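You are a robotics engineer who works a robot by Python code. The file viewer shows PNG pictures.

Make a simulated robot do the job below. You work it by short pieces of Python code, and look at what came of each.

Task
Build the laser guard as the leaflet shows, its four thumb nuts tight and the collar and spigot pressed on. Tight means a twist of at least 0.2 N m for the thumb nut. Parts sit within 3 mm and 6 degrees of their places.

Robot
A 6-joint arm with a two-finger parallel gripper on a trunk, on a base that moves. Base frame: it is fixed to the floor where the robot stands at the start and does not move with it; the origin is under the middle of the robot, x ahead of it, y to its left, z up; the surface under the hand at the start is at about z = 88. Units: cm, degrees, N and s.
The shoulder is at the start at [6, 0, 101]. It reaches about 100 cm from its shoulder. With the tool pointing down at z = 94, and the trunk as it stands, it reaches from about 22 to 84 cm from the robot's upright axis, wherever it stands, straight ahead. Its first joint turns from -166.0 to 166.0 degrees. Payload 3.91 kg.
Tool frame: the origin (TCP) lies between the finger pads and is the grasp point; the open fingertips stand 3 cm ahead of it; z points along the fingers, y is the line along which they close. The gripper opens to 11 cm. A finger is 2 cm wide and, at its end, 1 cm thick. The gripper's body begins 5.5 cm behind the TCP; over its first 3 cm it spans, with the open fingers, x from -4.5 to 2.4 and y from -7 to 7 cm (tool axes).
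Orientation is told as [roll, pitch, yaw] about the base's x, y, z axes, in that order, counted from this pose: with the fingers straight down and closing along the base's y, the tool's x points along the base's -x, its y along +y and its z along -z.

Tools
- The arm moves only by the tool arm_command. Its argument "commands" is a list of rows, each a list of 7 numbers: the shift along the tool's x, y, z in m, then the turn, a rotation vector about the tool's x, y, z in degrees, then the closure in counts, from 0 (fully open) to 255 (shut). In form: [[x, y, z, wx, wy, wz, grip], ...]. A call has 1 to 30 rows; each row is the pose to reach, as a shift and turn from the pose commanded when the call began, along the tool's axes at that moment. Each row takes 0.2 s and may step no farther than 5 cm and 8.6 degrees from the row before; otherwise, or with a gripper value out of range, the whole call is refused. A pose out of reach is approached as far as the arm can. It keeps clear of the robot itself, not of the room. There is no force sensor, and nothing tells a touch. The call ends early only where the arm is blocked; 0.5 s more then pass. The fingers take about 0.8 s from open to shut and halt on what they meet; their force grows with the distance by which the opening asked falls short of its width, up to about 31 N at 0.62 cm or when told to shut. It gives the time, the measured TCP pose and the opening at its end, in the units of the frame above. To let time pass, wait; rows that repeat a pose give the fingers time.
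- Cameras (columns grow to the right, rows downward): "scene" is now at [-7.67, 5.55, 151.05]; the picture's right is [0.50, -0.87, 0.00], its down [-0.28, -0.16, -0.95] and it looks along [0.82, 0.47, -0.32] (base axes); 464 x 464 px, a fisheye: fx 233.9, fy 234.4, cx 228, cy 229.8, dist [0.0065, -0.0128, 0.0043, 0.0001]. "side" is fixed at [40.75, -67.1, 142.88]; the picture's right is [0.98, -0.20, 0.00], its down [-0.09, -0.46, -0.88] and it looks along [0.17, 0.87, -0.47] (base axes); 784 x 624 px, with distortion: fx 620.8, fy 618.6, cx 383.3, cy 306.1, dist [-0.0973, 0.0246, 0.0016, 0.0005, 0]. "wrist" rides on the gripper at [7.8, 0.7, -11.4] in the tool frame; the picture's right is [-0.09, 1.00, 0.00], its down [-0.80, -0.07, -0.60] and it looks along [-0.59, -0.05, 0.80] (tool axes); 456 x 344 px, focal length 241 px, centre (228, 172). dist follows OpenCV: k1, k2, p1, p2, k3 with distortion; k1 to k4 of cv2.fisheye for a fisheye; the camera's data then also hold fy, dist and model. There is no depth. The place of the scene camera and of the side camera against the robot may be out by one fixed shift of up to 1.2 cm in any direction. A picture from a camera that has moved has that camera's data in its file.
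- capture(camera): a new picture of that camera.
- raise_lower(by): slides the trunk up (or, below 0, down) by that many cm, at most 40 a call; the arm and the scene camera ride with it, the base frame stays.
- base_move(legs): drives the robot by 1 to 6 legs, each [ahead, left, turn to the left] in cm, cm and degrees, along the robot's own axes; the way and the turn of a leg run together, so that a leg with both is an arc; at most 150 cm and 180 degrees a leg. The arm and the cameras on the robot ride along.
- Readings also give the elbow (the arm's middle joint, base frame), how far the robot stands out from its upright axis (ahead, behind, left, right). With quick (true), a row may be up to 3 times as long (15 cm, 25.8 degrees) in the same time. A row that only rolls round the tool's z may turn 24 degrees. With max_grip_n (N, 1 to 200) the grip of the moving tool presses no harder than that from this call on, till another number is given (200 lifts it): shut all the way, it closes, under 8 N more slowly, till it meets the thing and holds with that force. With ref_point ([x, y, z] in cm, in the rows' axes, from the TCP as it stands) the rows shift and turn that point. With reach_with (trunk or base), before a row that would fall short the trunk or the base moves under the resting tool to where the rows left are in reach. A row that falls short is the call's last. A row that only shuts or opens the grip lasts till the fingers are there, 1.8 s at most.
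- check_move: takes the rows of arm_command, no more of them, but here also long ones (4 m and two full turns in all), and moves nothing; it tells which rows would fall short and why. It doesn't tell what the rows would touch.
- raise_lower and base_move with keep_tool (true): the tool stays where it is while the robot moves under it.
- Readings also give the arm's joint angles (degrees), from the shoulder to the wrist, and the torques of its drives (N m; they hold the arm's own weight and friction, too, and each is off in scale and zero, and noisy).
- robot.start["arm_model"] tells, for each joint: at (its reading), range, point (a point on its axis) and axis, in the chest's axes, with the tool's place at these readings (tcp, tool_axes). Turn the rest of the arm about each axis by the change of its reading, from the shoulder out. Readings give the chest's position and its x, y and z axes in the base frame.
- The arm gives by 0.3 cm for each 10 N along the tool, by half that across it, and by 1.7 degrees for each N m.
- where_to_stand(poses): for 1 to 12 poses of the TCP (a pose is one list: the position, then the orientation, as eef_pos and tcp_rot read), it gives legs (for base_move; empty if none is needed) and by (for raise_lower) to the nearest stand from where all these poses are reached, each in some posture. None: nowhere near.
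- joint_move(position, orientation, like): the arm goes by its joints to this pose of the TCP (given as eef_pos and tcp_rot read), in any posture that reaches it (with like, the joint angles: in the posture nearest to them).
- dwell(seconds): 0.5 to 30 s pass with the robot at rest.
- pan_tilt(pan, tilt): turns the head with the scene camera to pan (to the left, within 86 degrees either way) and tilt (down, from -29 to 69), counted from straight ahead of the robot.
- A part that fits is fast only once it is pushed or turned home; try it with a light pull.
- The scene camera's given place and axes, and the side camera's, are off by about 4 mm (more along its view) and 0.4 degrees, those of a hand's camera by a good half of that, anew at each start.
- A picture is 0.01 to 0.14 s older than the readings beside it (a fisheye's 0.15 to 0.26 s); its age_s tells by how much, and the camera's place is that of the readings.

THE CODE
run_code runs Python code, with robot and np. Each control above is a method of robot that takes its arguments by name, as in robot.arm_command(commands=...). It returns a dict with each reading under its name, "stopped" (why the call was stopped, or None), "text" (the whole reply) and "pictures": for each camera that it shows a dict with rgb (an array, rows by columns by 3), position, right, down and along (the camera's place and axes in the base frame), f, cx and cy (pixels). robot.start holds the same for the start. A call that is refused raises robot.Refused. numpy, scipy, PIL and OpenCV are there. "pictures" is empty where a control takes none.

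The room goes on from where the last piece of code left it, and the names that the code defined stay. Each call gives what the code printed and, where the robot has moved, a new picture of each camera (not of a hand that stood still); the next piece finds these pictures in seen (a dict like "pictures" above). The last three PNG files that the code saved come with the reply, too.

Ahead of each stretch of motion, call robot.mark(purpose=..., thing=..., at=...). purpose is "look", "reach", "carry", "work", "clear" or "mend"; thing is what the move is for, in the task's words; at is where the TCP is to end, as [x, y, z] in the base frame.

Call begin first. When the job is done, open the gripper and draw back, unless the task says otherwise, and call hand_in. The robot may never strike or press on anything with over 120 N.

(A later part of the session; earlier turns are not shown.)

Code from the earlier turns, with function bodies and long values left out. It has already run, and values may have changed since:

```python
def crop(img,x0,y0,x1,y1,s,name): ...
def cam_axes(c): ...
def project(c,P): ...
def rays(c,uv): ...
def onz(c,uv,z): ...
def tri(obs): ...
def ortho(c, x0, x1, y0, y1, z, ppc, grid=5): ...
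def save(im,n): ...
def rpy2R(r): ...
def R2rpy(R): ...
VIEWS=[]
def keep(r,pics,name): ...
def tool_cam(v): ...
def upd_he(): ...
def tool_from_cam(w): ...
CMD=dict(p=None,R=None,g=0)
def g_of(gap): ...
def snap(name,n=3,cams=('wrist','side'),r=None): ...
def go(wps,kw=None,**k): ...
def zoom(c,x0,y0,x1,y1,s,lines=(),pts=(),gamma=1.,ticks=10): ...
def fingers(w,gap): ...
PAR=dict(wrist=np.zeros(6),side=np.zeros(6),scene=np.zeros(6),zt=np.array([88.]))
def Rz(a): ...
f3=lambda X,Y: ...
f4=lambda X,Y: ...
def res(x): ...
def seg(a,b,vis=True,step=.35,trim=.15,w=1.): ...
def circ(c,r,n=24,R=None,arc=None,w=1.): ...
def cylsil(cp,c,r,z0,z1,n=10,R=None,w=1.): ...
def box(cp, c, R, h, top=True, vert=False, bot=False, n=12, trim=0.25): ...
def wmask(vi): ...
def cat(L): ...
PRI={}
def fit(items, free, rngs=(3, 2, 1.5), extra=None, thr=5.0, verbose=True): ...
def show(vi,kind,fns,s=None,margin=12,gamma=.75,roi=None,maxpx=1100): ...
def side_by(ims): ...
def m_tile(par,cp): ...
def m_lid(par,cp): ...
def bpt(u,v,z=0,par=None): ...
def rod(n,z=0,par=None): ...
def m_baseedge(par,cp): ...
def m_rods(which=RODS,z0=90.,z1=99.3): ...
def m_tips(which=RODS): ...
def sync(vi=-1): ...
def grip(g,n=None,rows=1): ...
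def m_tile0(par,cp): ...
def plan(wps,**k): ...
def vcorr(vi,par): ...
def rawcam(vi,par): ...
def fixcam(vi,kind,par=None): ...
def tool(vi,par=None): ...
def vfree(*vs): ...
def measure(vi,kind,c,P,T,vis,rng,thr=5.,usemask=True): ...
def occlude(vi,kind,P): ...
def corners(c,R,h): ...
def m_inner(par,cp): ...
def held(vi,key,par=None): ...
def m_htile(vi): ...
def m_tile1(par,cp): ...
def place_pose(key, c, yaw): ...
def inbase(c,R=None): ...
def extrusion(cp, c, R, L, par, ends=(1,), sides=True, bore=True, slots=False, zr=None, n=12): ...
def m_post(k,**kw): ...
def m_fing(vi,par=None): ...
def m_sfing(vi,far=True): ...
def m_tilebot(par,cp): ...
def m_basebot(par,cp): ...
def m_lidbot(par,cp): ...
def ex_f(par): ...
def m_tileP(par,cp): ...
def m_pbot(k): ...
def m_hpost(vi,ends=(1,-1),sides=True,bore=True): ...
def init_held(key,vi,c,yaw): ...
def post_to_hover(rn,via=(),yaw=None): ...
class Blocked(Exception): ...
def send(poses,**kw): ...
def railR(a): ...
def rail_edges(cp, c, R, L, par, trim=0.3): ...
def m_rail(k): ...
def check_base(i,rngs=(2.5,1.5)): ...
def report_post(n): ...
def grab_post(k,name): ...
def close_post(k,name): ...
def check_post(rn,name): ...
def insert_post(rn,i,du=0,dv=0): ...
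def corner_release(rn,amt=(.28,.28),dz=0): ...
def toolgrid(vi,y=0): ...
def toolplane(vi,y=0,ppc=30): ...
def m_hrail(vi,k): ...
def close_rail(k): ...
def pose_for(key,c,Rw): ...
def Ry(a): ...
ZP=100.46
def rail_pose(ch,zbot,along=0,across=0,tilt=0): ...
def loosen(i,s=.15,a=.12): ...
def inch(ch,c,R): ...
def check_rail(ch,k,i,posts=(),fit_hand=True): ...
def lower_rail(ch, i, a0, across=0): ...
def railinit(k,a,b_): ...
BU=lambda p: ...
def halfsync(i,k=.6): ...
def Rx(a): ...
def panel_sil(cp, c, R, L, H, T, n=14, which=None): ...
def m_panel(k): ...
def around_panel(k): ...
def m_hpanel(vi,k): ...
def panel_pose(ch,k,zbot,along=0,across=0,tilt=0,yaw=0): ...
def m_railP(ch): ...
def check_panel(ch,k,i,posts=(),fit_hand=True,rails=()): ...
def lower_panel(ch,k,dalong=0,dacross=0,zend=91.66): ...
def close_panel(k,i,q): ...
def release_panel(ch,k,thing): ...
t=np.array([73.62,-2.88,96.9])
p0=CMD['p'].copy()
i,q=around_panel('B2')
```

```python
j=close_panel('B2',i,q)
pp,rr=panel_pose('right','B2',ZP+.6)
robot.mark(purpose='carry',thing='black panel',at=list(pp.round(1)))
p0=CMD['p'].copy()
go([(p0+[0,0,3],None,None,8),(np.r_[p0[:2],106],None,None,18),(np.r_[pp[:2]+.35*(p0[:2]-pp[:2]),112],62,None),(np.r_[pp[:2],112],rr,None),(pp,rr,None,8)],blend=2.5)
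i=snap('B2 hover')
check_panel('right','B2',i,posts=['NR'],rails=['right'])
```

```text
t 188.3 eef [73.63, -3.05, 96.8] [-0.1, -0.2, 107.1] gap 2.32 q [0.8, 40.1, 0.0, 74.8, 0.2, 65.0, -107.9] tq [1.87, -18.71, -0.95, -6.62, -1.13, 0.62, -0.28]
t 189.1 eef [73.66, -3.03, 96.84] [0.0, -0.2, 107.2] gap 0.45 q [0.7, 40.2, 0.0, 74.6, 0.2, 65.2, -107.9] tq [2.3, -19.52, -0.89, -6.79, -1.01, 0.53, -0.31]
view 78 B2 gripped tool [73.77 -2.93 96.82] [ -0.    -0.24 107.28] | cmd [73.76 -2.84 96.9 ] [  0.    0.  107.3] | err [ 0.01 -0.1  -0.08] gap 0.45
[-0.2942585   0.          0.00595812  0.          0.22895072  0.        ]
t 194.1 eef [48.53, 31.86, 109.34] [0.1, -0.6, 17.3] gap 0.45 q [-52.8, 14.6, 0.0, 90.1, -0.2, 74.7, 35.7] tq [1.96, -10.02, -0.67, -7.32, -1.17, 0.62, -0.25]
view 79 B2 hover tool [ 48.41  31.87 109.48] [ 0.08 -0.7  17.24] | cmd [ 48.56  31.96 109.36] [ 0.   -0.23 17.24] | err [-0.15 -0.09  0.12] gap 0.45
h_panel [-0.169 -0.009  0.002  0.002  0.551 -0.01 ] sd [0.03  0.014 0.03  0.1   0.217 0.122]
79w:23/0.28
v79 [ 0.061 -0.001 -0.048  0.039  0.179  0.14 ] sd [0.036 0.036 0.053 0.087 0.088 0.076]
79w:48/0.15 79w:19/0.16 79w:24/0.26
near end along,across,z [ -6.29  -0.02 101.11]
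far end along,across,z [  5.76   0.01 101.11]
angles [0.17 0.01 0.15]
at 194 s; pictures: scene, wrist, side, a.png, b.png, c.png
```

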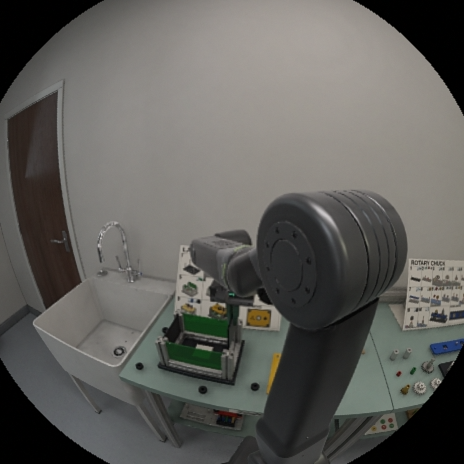

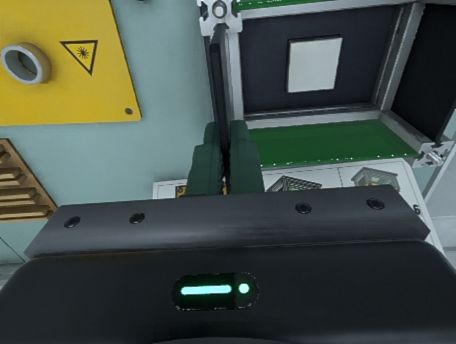

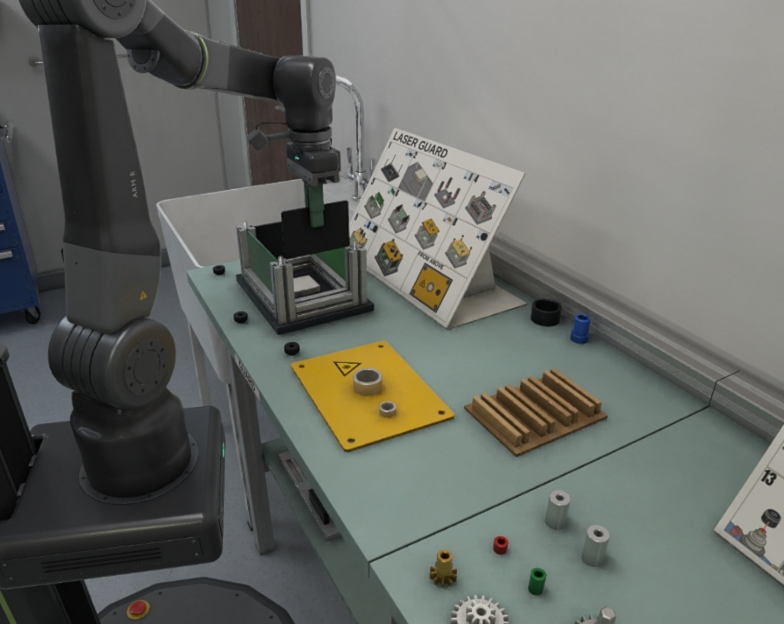

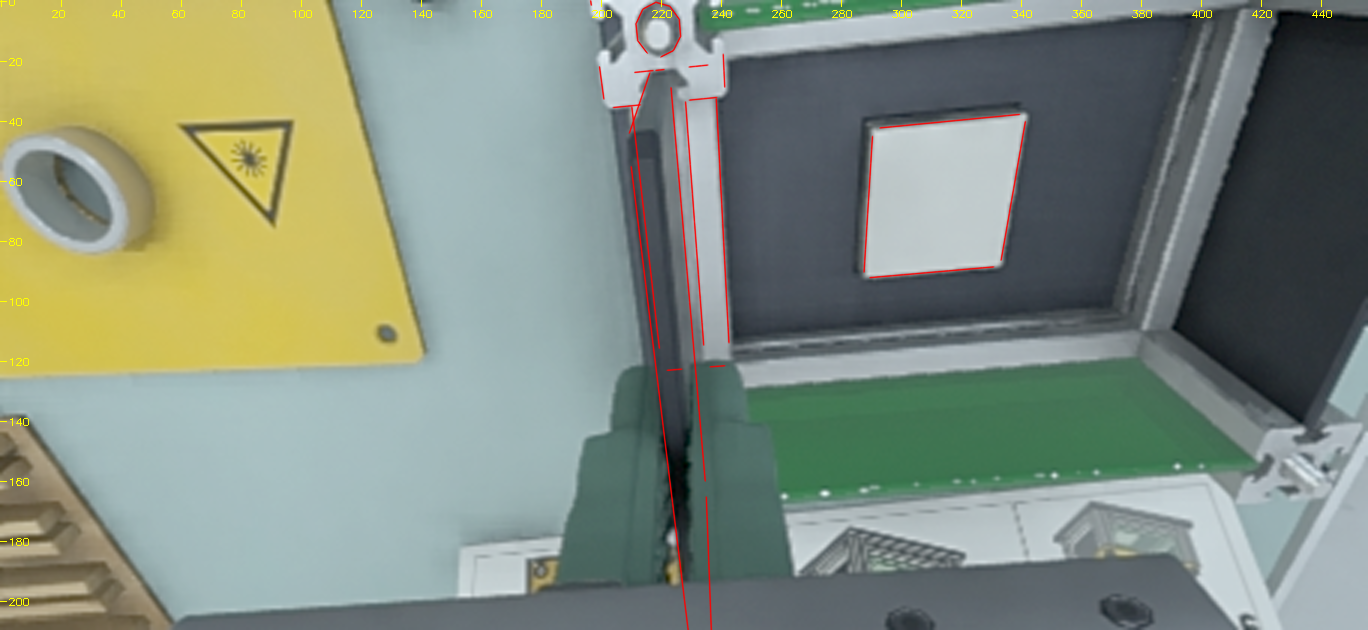

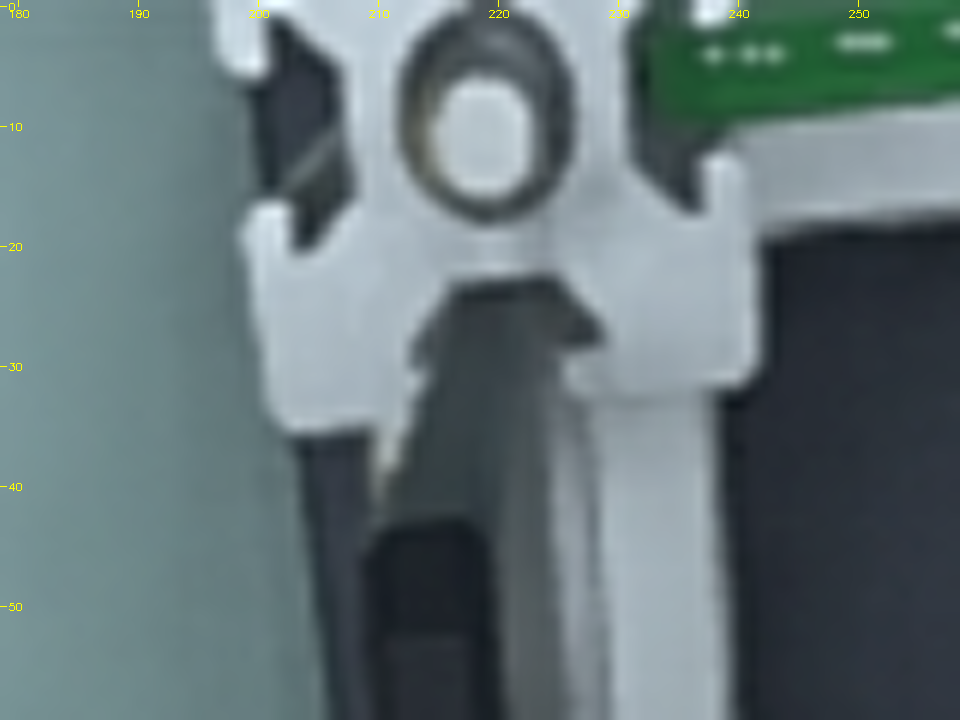

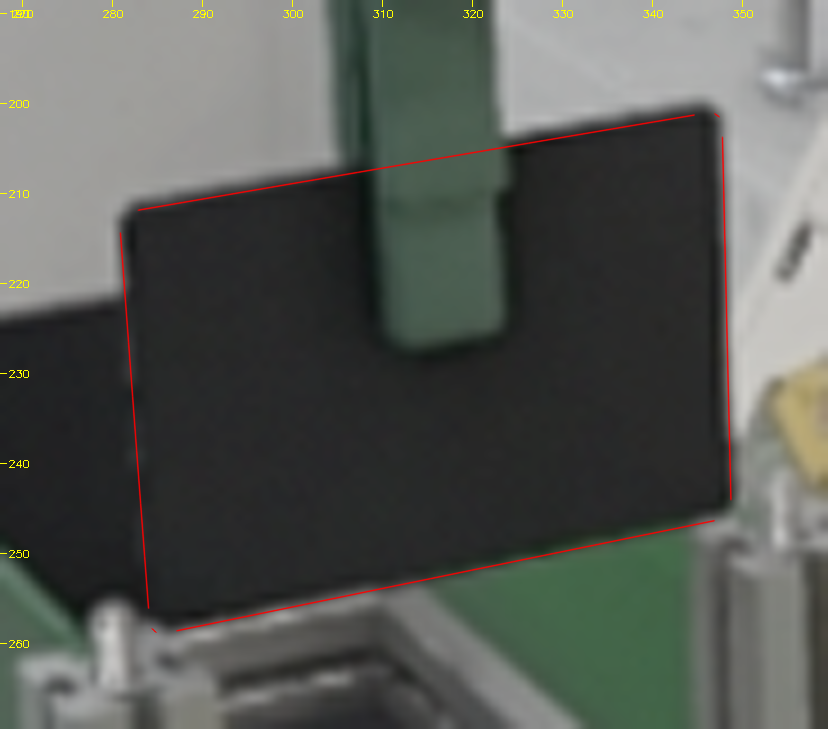

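```python
halfsync(i,.8)
pp,rr=panel_pose('right','B2',ZP+.25); p2,_=panel_pose('right','B2',ZP-.7)
go([(pp,rr,None,2),(p2,rr,None,1.2)],blend=.1)
i=snap('B2 entered')
check_panel('right','B2',i,posts=['NR'],rails=['right'])
```

```text
t 195.8 eef [48.79, 31.77, 108.04] [0.1, -0.4, 17.3] gap 0.45 q [-52.3, 15.8, 0.0, 90.9, -0.1, 72.8, 35.2] tq [2.49, -9.44, -0.79, -7.81, -1.57, 0.32, -0.25]
view 80 B2 entered tool [ 48.82  32.   107.96] [ 0.16 -0.34 17.28] | cmd [ 48.68  32.   108.06] [ 0.   -0.55 17.23] | err [ 0.14  0.   -0.1 ] gap 0.45
h_panel [-0.186 -0.01   0.002 -0.056  0.45   0.031] sd [0.029 0.014 0.03  0.097 0.209 0.119]
80w:23/0.10
v80 [ 0.034 -0.044  0.056  0.013  0.051 -0.007] sd [0.032 0.033 0.05  0.083 0.087 0.075]
80w:48/0.17 80w:16/0.20 80w:25/0.30
near end along,across,z [-5.89 -0.05 99.73]
far end along,across,z [ 6.16 -0.05 99.69]
angles [0.24 0.16 0.  ]
at 196 s; pictures: scene, wrist, side, a.png, b.png, c.png
```

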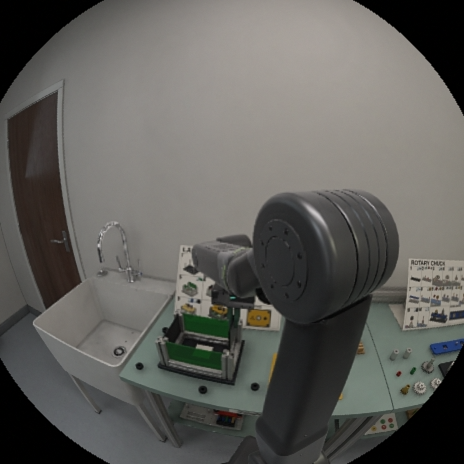

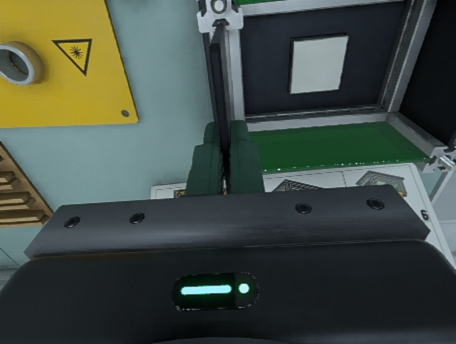

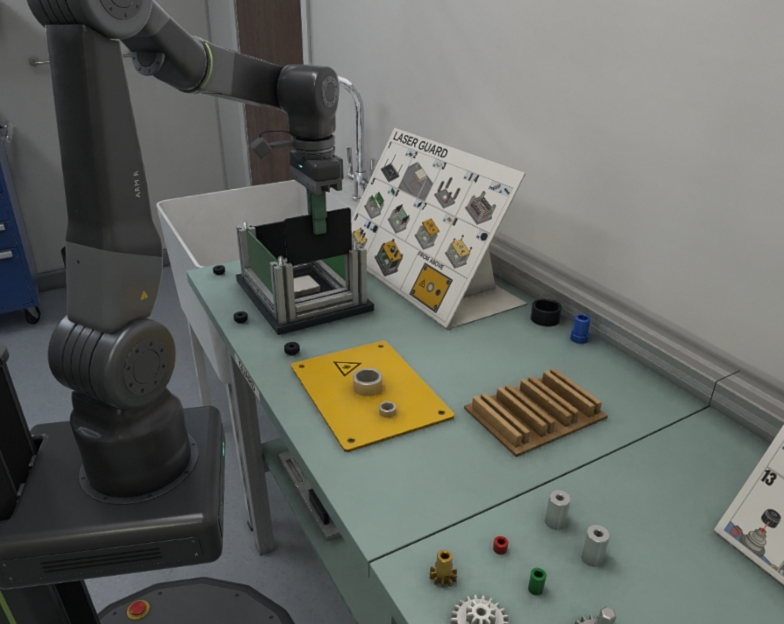

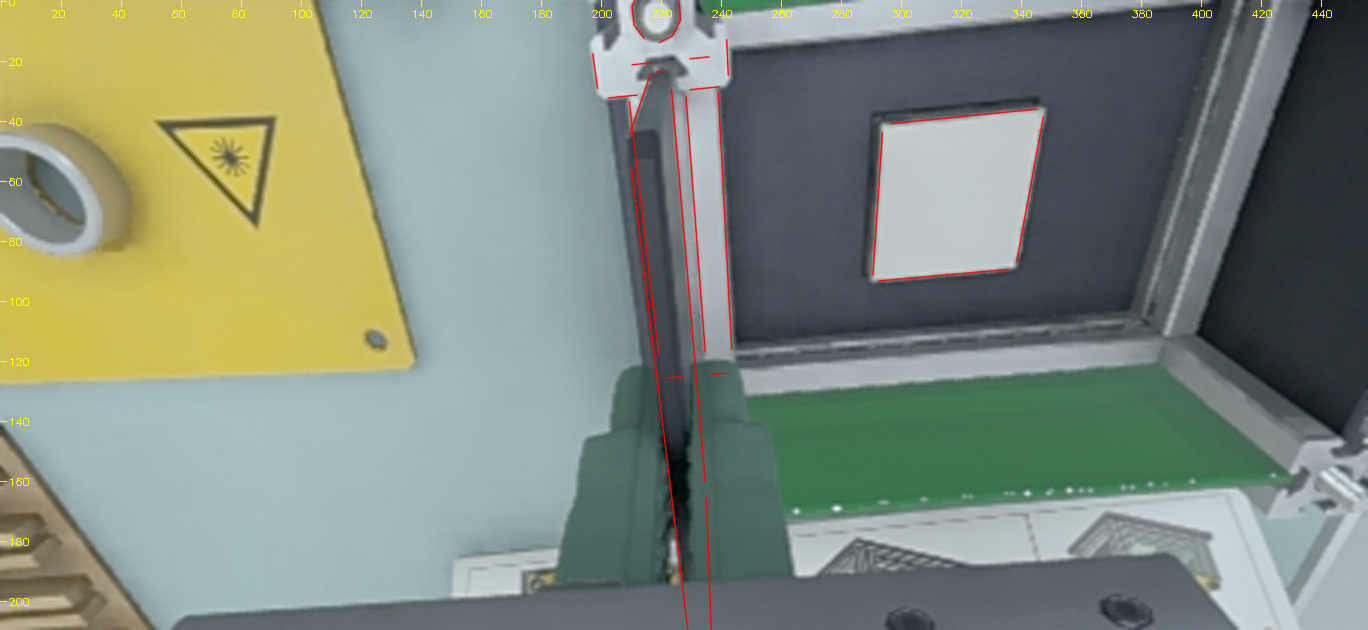

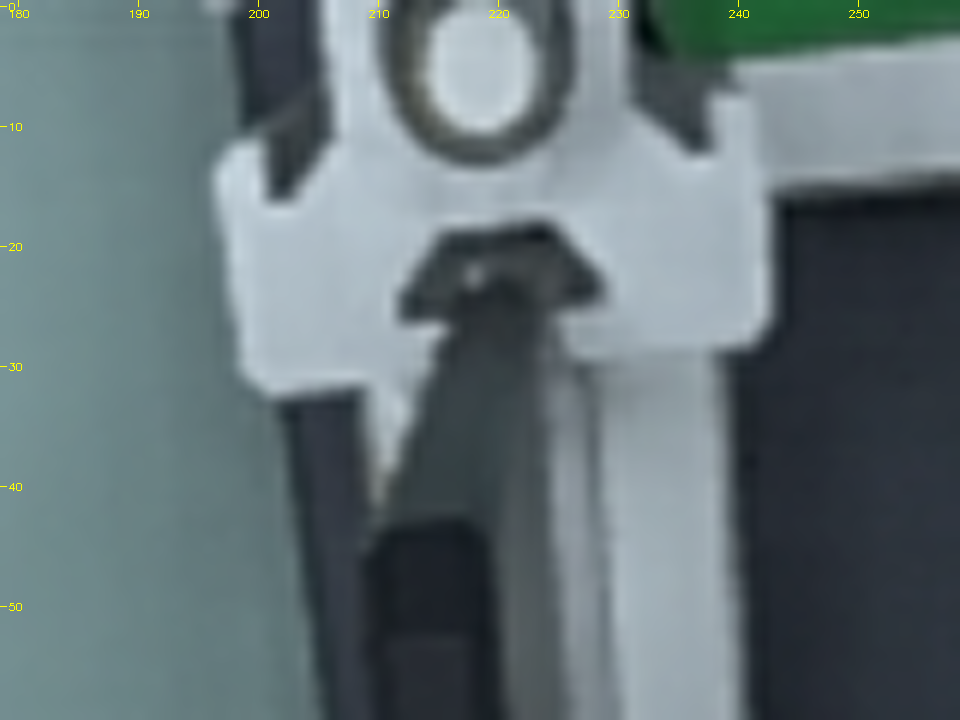

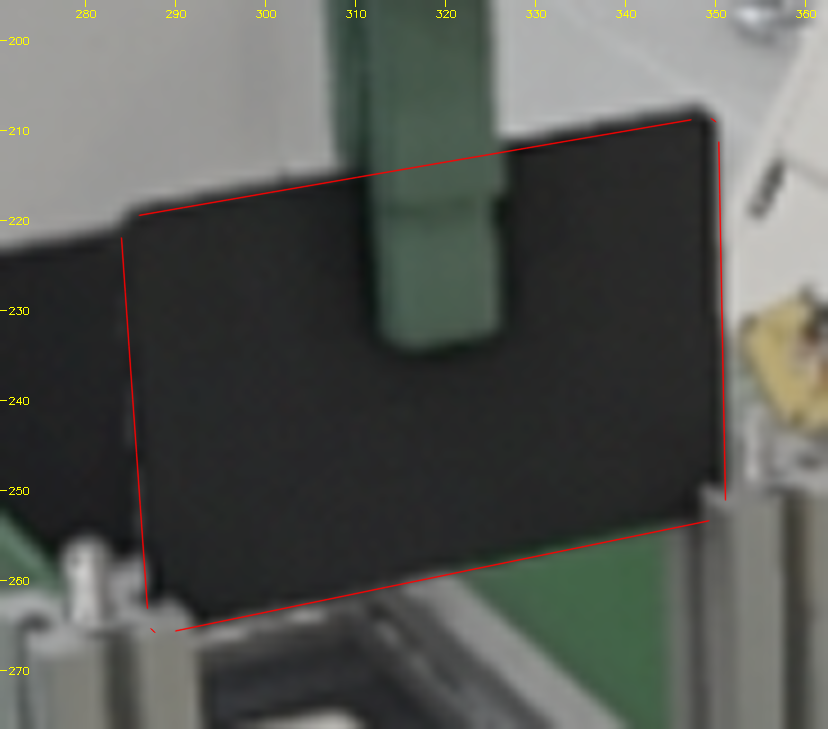

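```python
lower_panel('right','B2',-.08,.05)
i=snap('B2 down')
check_panel('right','B2',i,posts=['NR'],rails=['right'])
```

```text
t 197.8 eef [48.75, 31.78, 100.01] [0.1, -0.3, 17.3] gap 0.45 q [-52.4, 21.5, 0.0, 98.4, 0.0, 59.7, 35.2] tq [2.42, -8.14, -0.82, -2.75, -0.47, 0.75, -0.37]
view 81 B2 down tool [ 48.72  31.83 100.12] [ 0.17 -0.34 17.33] | cmd [ 48.59  32.03 100.01] [ 0.   -0.55 17.23] | err [ 0.14 -0.19  0.11] gap 0.45
h_panel [-0.282 -0.022  0.002  0.     0.232 -0.125] sd [0.027 0.011 0.03  0.096 0.197 0.121]
81w:17/0.14
v81 [-0.015  0.059 -0.158  0.185  0.009  0.091] sd [0.017 0.014 0.027 0.057 0.076 0.065]
81w:48/0.11 81w:20/0.13 81w:21/0.35
near end along,across,z [-5.88 -0.06 91.65]
far end along,across,z [ 6.17  0.01 91.68]
angles [ 0.35 -0.15  0.31]
at 198 s; pictures: scene, wrist, side, a.png, b.png, c.png
```

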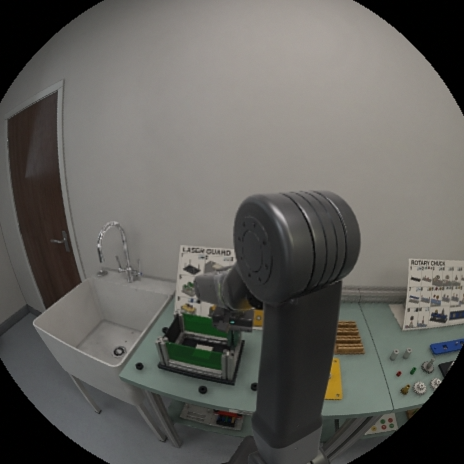

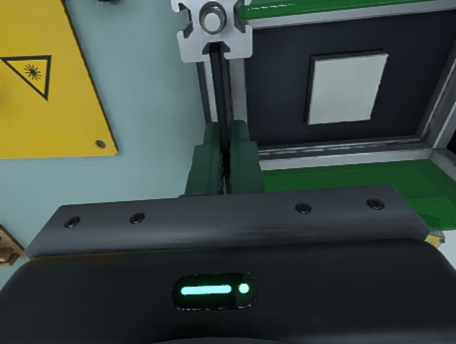

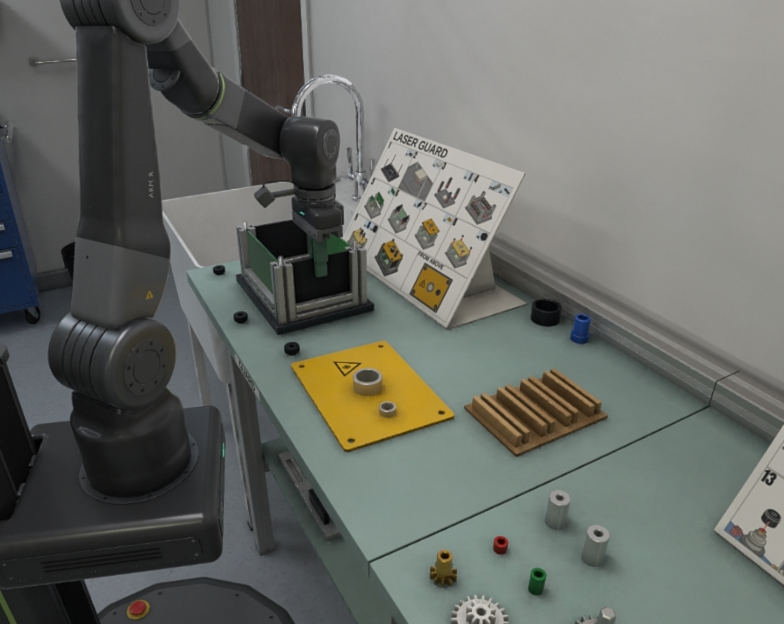

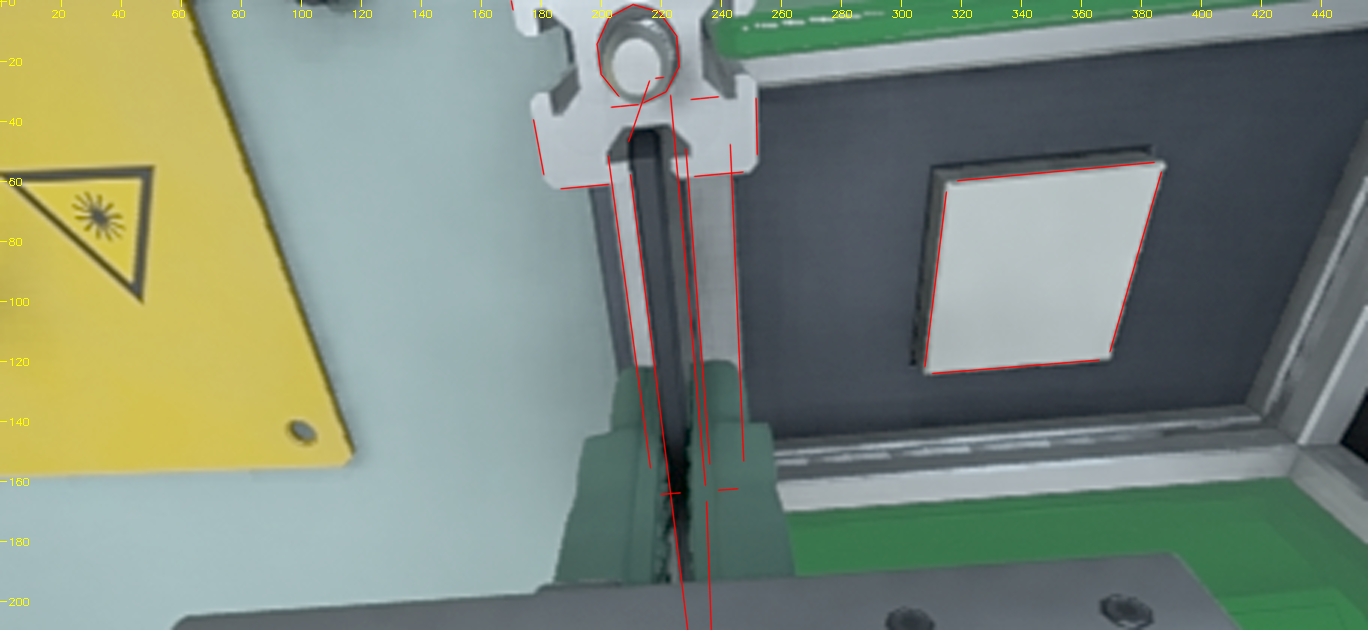

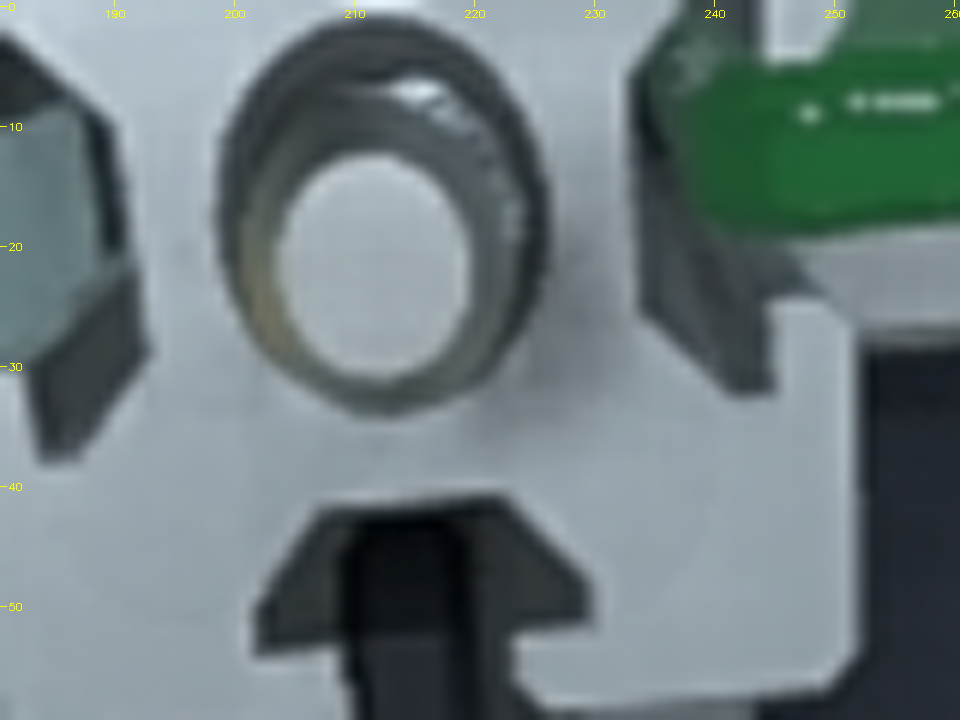

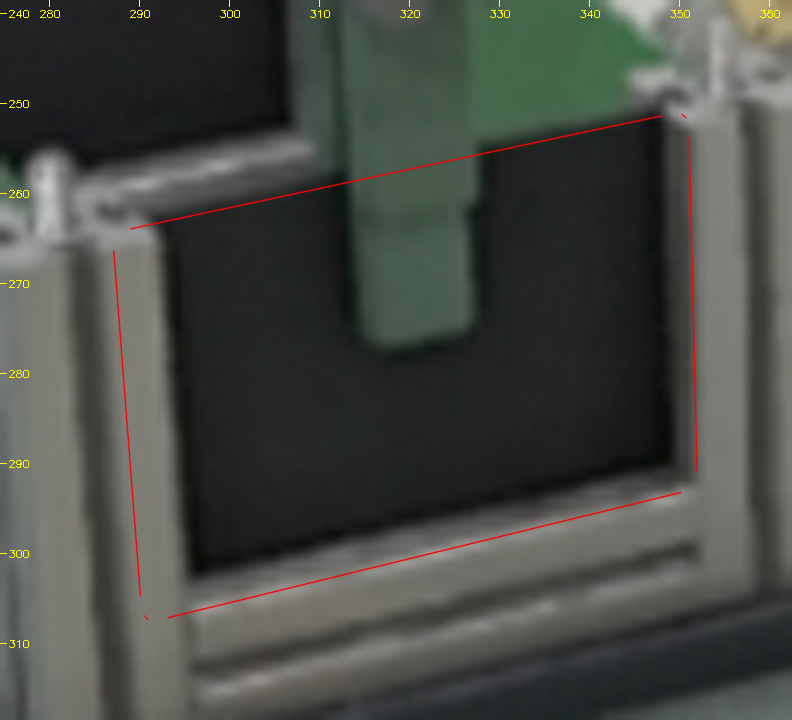

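```python
i=release_panel('right','B2','black panel')
# which views see the lid's boss?
for vi,Vw in enumerate(VIEWS):
    try: c=fixcam(vi,'wrist')
    except Exception as e: continue
    P=np.array([[53.03,8.11,90.5]]); 
    if ((P-c['position'])@c['along'])[0]<3: continue
    u=project(c,P)[0]
    if 20<u[0]<436 and 10<u[1]<190: print(vi,Vw.get('name'),u.round(0),np.round(c['position'],1))
```

```text
t 198.6 eef [48.71, 31.92, 99.83] [-0.3, -0.3, 17.3] gap 2.34 q [-52.6, 21.8, 0.0, 98.5, -0.5, 59.6, 35.7] tq [1.45, -11.13, -0.45, -5.78, -1.05, 0.63, -0.25]
view 82 B2 released tool [48.64 31.89 99.77] [-0.32 -0.31 17.34] | cmd [ 48.59  32.03 100.01] [ 0.   -0.55 17.23] | err [ 0.05 -0.14 -0.24] gap 2.34
2 way1 [123.  36.] [ 51.6  21.7 124.4]
26 P1 over rod [ 66. 106.] [ 34.9  28.7 124.9]
79 B2 hover [21. 64.] [ 40.9  30.3 120.8]
at 199 s; pictures: scene, wrist, side
```

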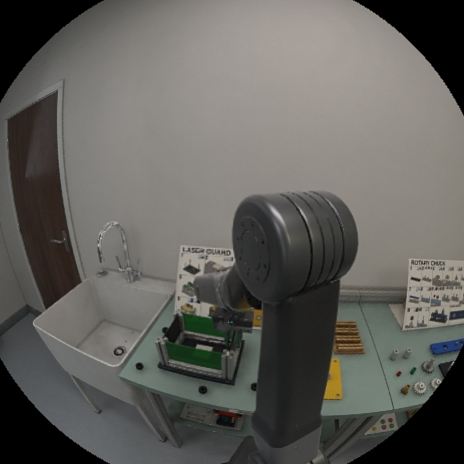

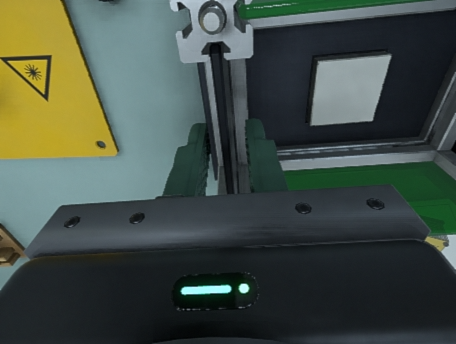

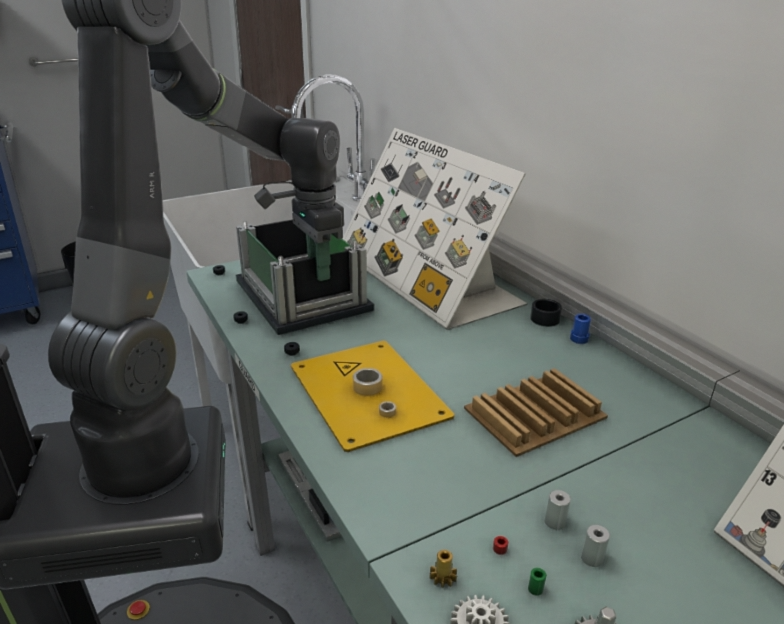

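```python
PAR['boss']=np.array([0,0,2.1,1.55,2.0, 0,-6.5,1.15,.8,1.2])  # u,v,ro,ri,h for big ; small
def boss_lines(cp,c,R,b,small=True,big=True):
    out=[]
    for k,on in ((0,big),(5,small)):
        if not on: continue
        u,v,ro,ri,h=b[k:k+5]; cb=c+R@[u,v,0]; top=cb+R[:,2]*h
        d=(cp-cb)@R; a0=np.degrees(np.arctan2(d[1],d[0]))
        out+=[circ(top,ro,16,R,arc=(a0+100,a0+260)),circ(top,ri,20,R),circ(top,ro,10,R,arc=(a0-70,a0+70),w=.6)]
        if np.hypot(d[0],d[1])>ro*1.5:
            out+=cylsil(cp,cb,ro,0.1,h-.1,n=5,R=R)+[circ(cb,ro,12,R,arc=(a0-70,a0+70),w=.6)]
    return out
def m_boss(par,cp):
    x,y,a=par['lid'][:3]; return boss_lines(cp,np.array([x,y,par['lid'][7]]),Rz(a),par['boss'])
ims=[show(v,k,[m_boss],s=s_) for v,k,s_ in((2,'wrist',6),(26,'wrist',6),(79,'wrist',6),(82,'side',8))]
for n,im in zip('abc',[ims[0],ims[2],ims[3]]): save(im,n+'.png')
```

```text
at 199 s; pictures: a.png, b.png, c.png
```

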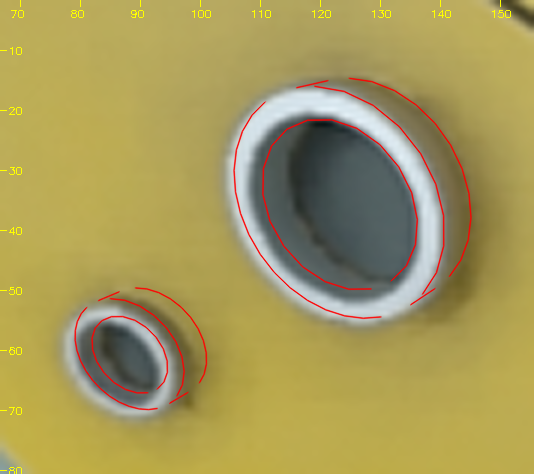

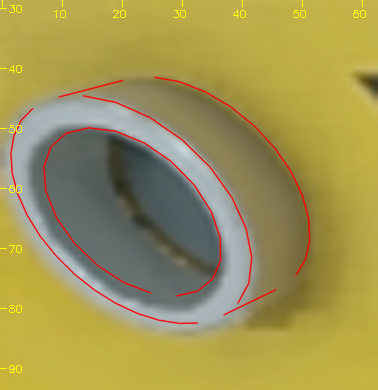

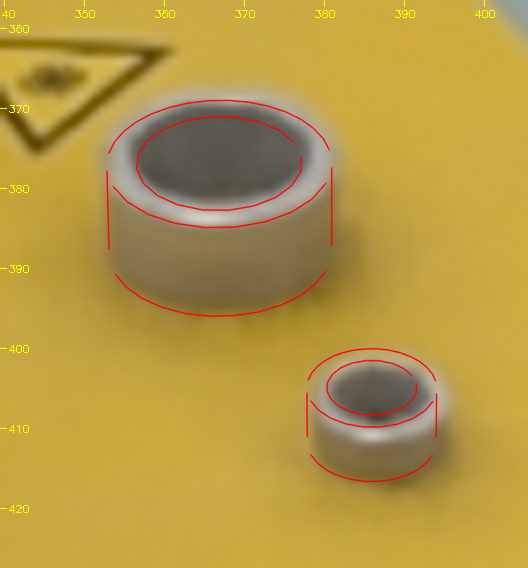

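```python
for v in (2,26,79,80,81,82,77): VIEWS[v].setdefault('occ',[])
PAR['boss'][[2,3,4,6]]=[2.15,1.65,2.2,-6.8]
its=[(v,'wrist',m_boss) for v in (2,26,79,80)]+[(82,'side',m_boss)]+[(v,'wrist',m_lid) for v in (2,26,79,80)]+[(82,'side',m_lid)]
PRI['boss']=(PAR['boss'].copy(),np.array([.05,.05,.3,.3,.5,.1,.5,.3,.3,.5]))
PRI['lid']=(PAR['lid'].copy(),np.array([.2,.2,.5,.03,.03,.1,.1,.1,.05]))
fr=dict(boss=None,lid=None); fr.update(vfree(2,26))
fit(its,fr,rngs=(3,2,1.5),thr=4)
save(show(79,'wrist',[m_boss,m_lid],roi=(0,0,160,140),s=6),'a.png'); save(show(82,'side',[m_boss,m_lid],s=6),'b.png'); save(show(2,'wrist',[m_boss,m_lid],s=5),'c.png')
```

```text
boss [ 0.012 -0.006  2.129  1.685  2.228 -0.008 -6.818  0.854  0.855  1.227] sd [0.01  0.012 0.007 0.006 0.016 0.011 0.013 0.008 0.008 0.016]
lid [53.062  8.136 14.432  6.986 10.007  8.486 11.522 88.396  0.464] sd [0.009 0.011 0.041 0.009 0.01  0.011 0.017 0.012 0.006]
v2 [ 0.022  0.088  0.06   0.022 -0.004  0.007] sd [0.038 0.037 0.04  0.057 0.058 0.051]
v26 [ 0.01   0.105  0.02   0.034 -0.05   0.078] sd [0.04  0.04  0.045 0.052 0.056 0.052]
2w:130/0.15 26w:133/0.17 79w:62/0.29 80w:47/0.23 82s:131/0.21 2w:82/0.10 26w:70/0.12 79w:34/0.13 80w:33/0.14 82s:92/0.13
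at 199 s; pictures: a.png, b.png, c.png
```

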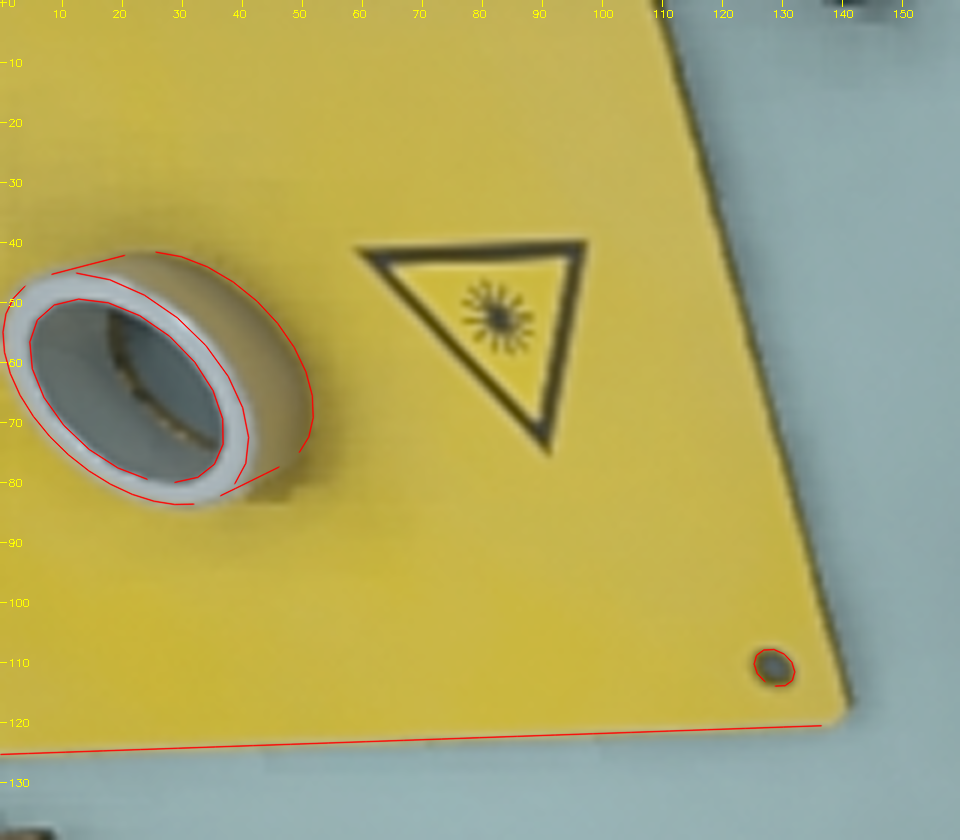

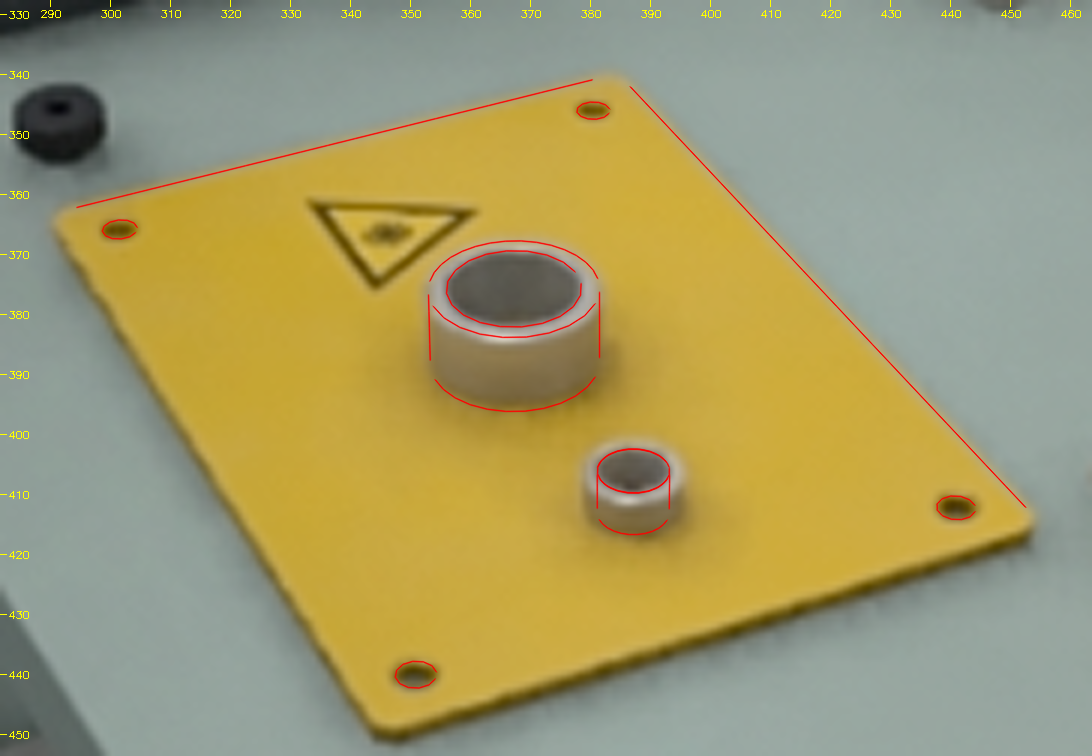

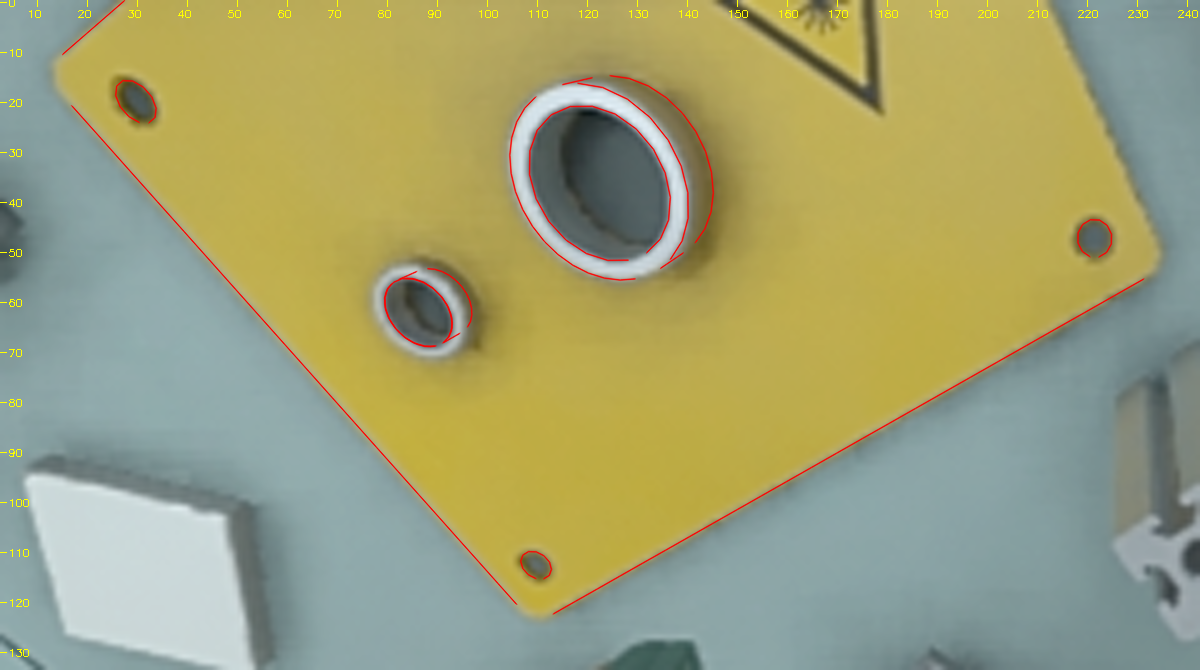

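```python
PAR['boss'][7]=1.2; PRI['boss'][0][7]=1.2
fit(its[:5],dict(boss=[5,6,7,8,9]),rngs=(1.5,1.2,1),thr=4)
t=np.array([53.06,8.14,91.9]); YL=14.43-25
p0=CMD['p'].copy()
robot.mark(purpose='reach',thing='lid',at=list(t))
go([(p0+[0,0,4.5],None,None,12),(p0+[.6,-3,7],None,g_of(5.9),16),(t+[0,3,12],YL,None),(t+[0,0,5],YL,None,16),(t,YL,None,6)],blend=2.0)
i=snap('lid around')
def m_lidall(par,cp): return m_lid(par,cp)+m_boss(par,cp)
save(show(i,'wrist',[m_lidall],roi=(0,0,456,210),s=3),'a.png')
```

```text
boss [ 0.012 -0.006  2.129  1.685  2.228 -0.004 -6.803  1.171  0.855  1.253] sd [0.008 0.01  0.009 0.008 0.013]
2w:128/0.19 26w:133/0.23 79w:59/0.28 80w:42/0.22 82s:133/0.23
t 202.5 eef [52.9, 7.78, 91.76] [0.1, 0.1, -10.7] gap 5.92 q [-17.2, 23.9, 0.0, 113.9, 0.2, 42.2, 28.0] tq [1.79, -10.52, -0.72, -2.86, -0.8, 0.57, -0.25]
view 83 lid around tool [52.95  7.88 91.73] [  0.1    0.12 -10.88] | cmd [53.06  8.14 91.9 ] [  0.     0.   -10.57] | err [-0.11 -0.26 -0.17] gap 5.92
at 203 s; pictures: scene, wrist, side, a.png
```

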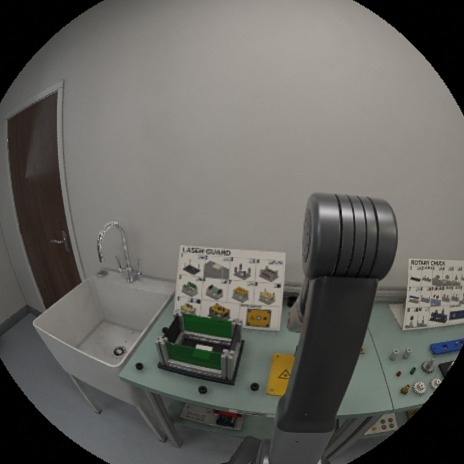

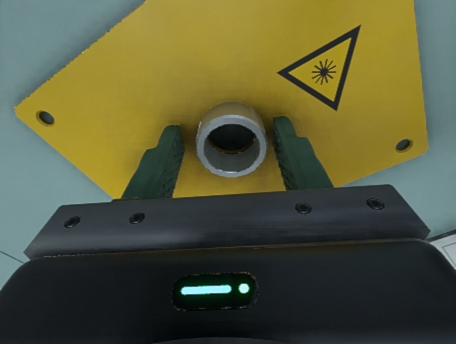

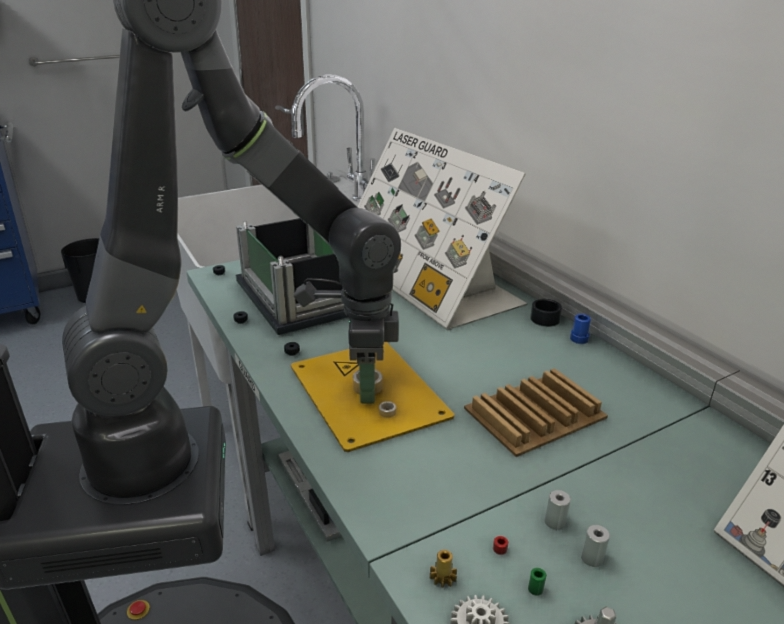

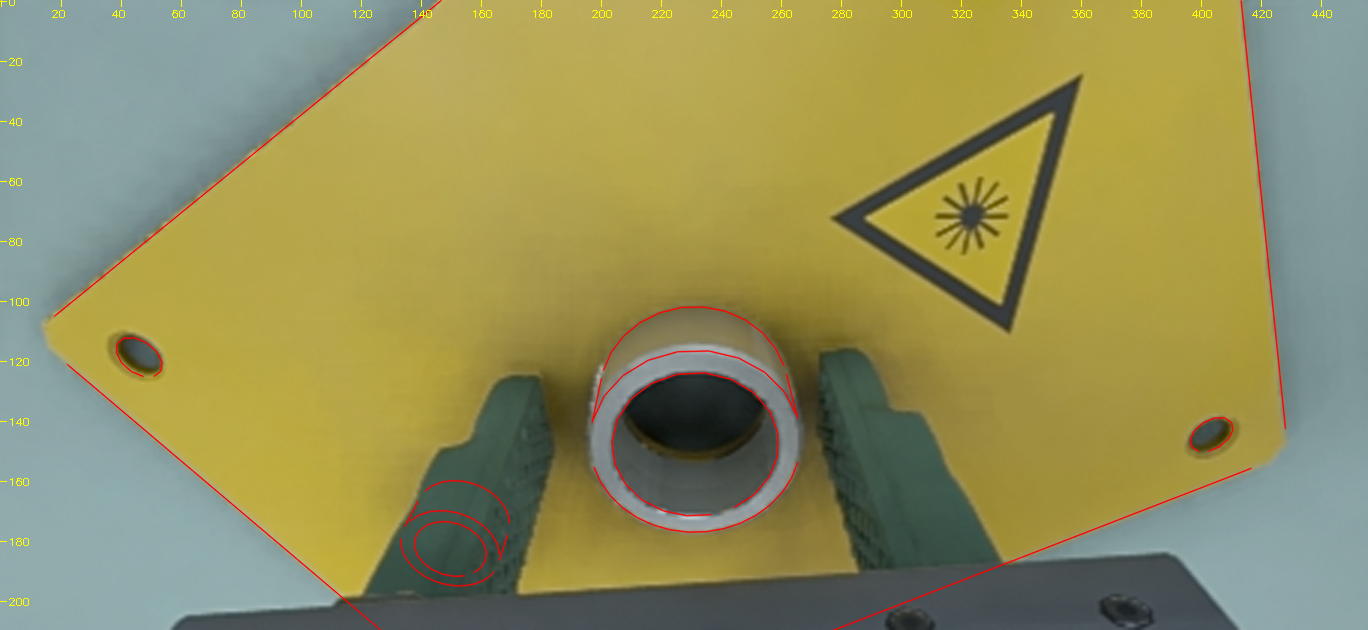

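```python
q=(np.array([53.06,8.14,91])-tool(i)[0])@tool(i)[1]; print(q)
send([(CMD['p']+CMD['R']@[q[0]*.6,q[1]*.85,0],CMD['R'],CMD['g'])])
grip(255)
j=snap('lid gripped')
init_held('h_lid',j,[PAR['lid'][0],PAR['lid'][1],PAR['lid'][7]],PAR['lid'][2])
def lid_lines(cp,c,R,par,holes=True,edges=True):
    x,y,a,hu,hv,su,sv,z,r=par['lid']; q=(cp-c)@R; out=[]
    for s in(-1,1):
        if edges:
            out.append(seg(c+R@[s*su,-sv,0],c+R@[s*su,sv,0],s*q[0]<su,step=24,trim=.8))
            out.append(seg(c+R@[-su,s*sv,0],c+R@[su,s*sv,0],s*q[1]<sv,step=20,trim=.8))
        if holes:
            for t in(-1,1): out.append(circ(c+R@[s*hu,t*hv,0],r,12,R))
    return out
def m_hlid(vi,**k):
    def f(par,cp):
        c,R=held(vi,'h_lid',par); return lid_lines(cp,c,R,par,**k)+boss_lines(cp,c,R,par['boss'],small=False)[1:2]
    return f
print(PAR['h_lid'])
save(show(j,'wrist',[m_hlid(j)],roi=(0,0,456,210),s=3),'a.png')
cam=fixcam(j,'wrist')
save(zoom(cam,25,100,70,135,16,gamma=.7),'b.png'); save(zoom(cam,380,125,430,165,16,gamma=.7),'c.png')
```

```text
[-0.055548    0.27705867  0.73233559]
t 203.2 eef [53.06, 8.14, 91.77] [0.1, 0.1, -10.7] gap 5.92 q [-17.8, 24.0, 0.0, 113.6, 0.2, 42.4, 28.5] tq [1.48, -10.27, -0.64, -3.12, -0.69, 0.64, -0.25]
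t 204.3 eef [53.09, 8.16, 91.72] [0.0, 0.1, -10.7] gap 4.32 q [-17.8, 24.1, 0.0, 113.5, 0.1, 42.4, 28.6] tq [2.09, -10.18, -0.61, -4.29, -0.87, 0.52, -0.21]
view 84 lid gripped tool [53.16  8.28 91.74] [  0.05   0.14 -10.78] | cmd [53.14  8.37 91.9 ] [  0.     0.   -10.57] | err [ 0.02 -0.08 -0.16] gap 4.32
[  0.06173678  -0.1643388    3.34335614   0.08331888  -0.12968897 -25.21267618]
at 204 s; pictures: scene, wrist, side, a.png, b.png, c.png
```

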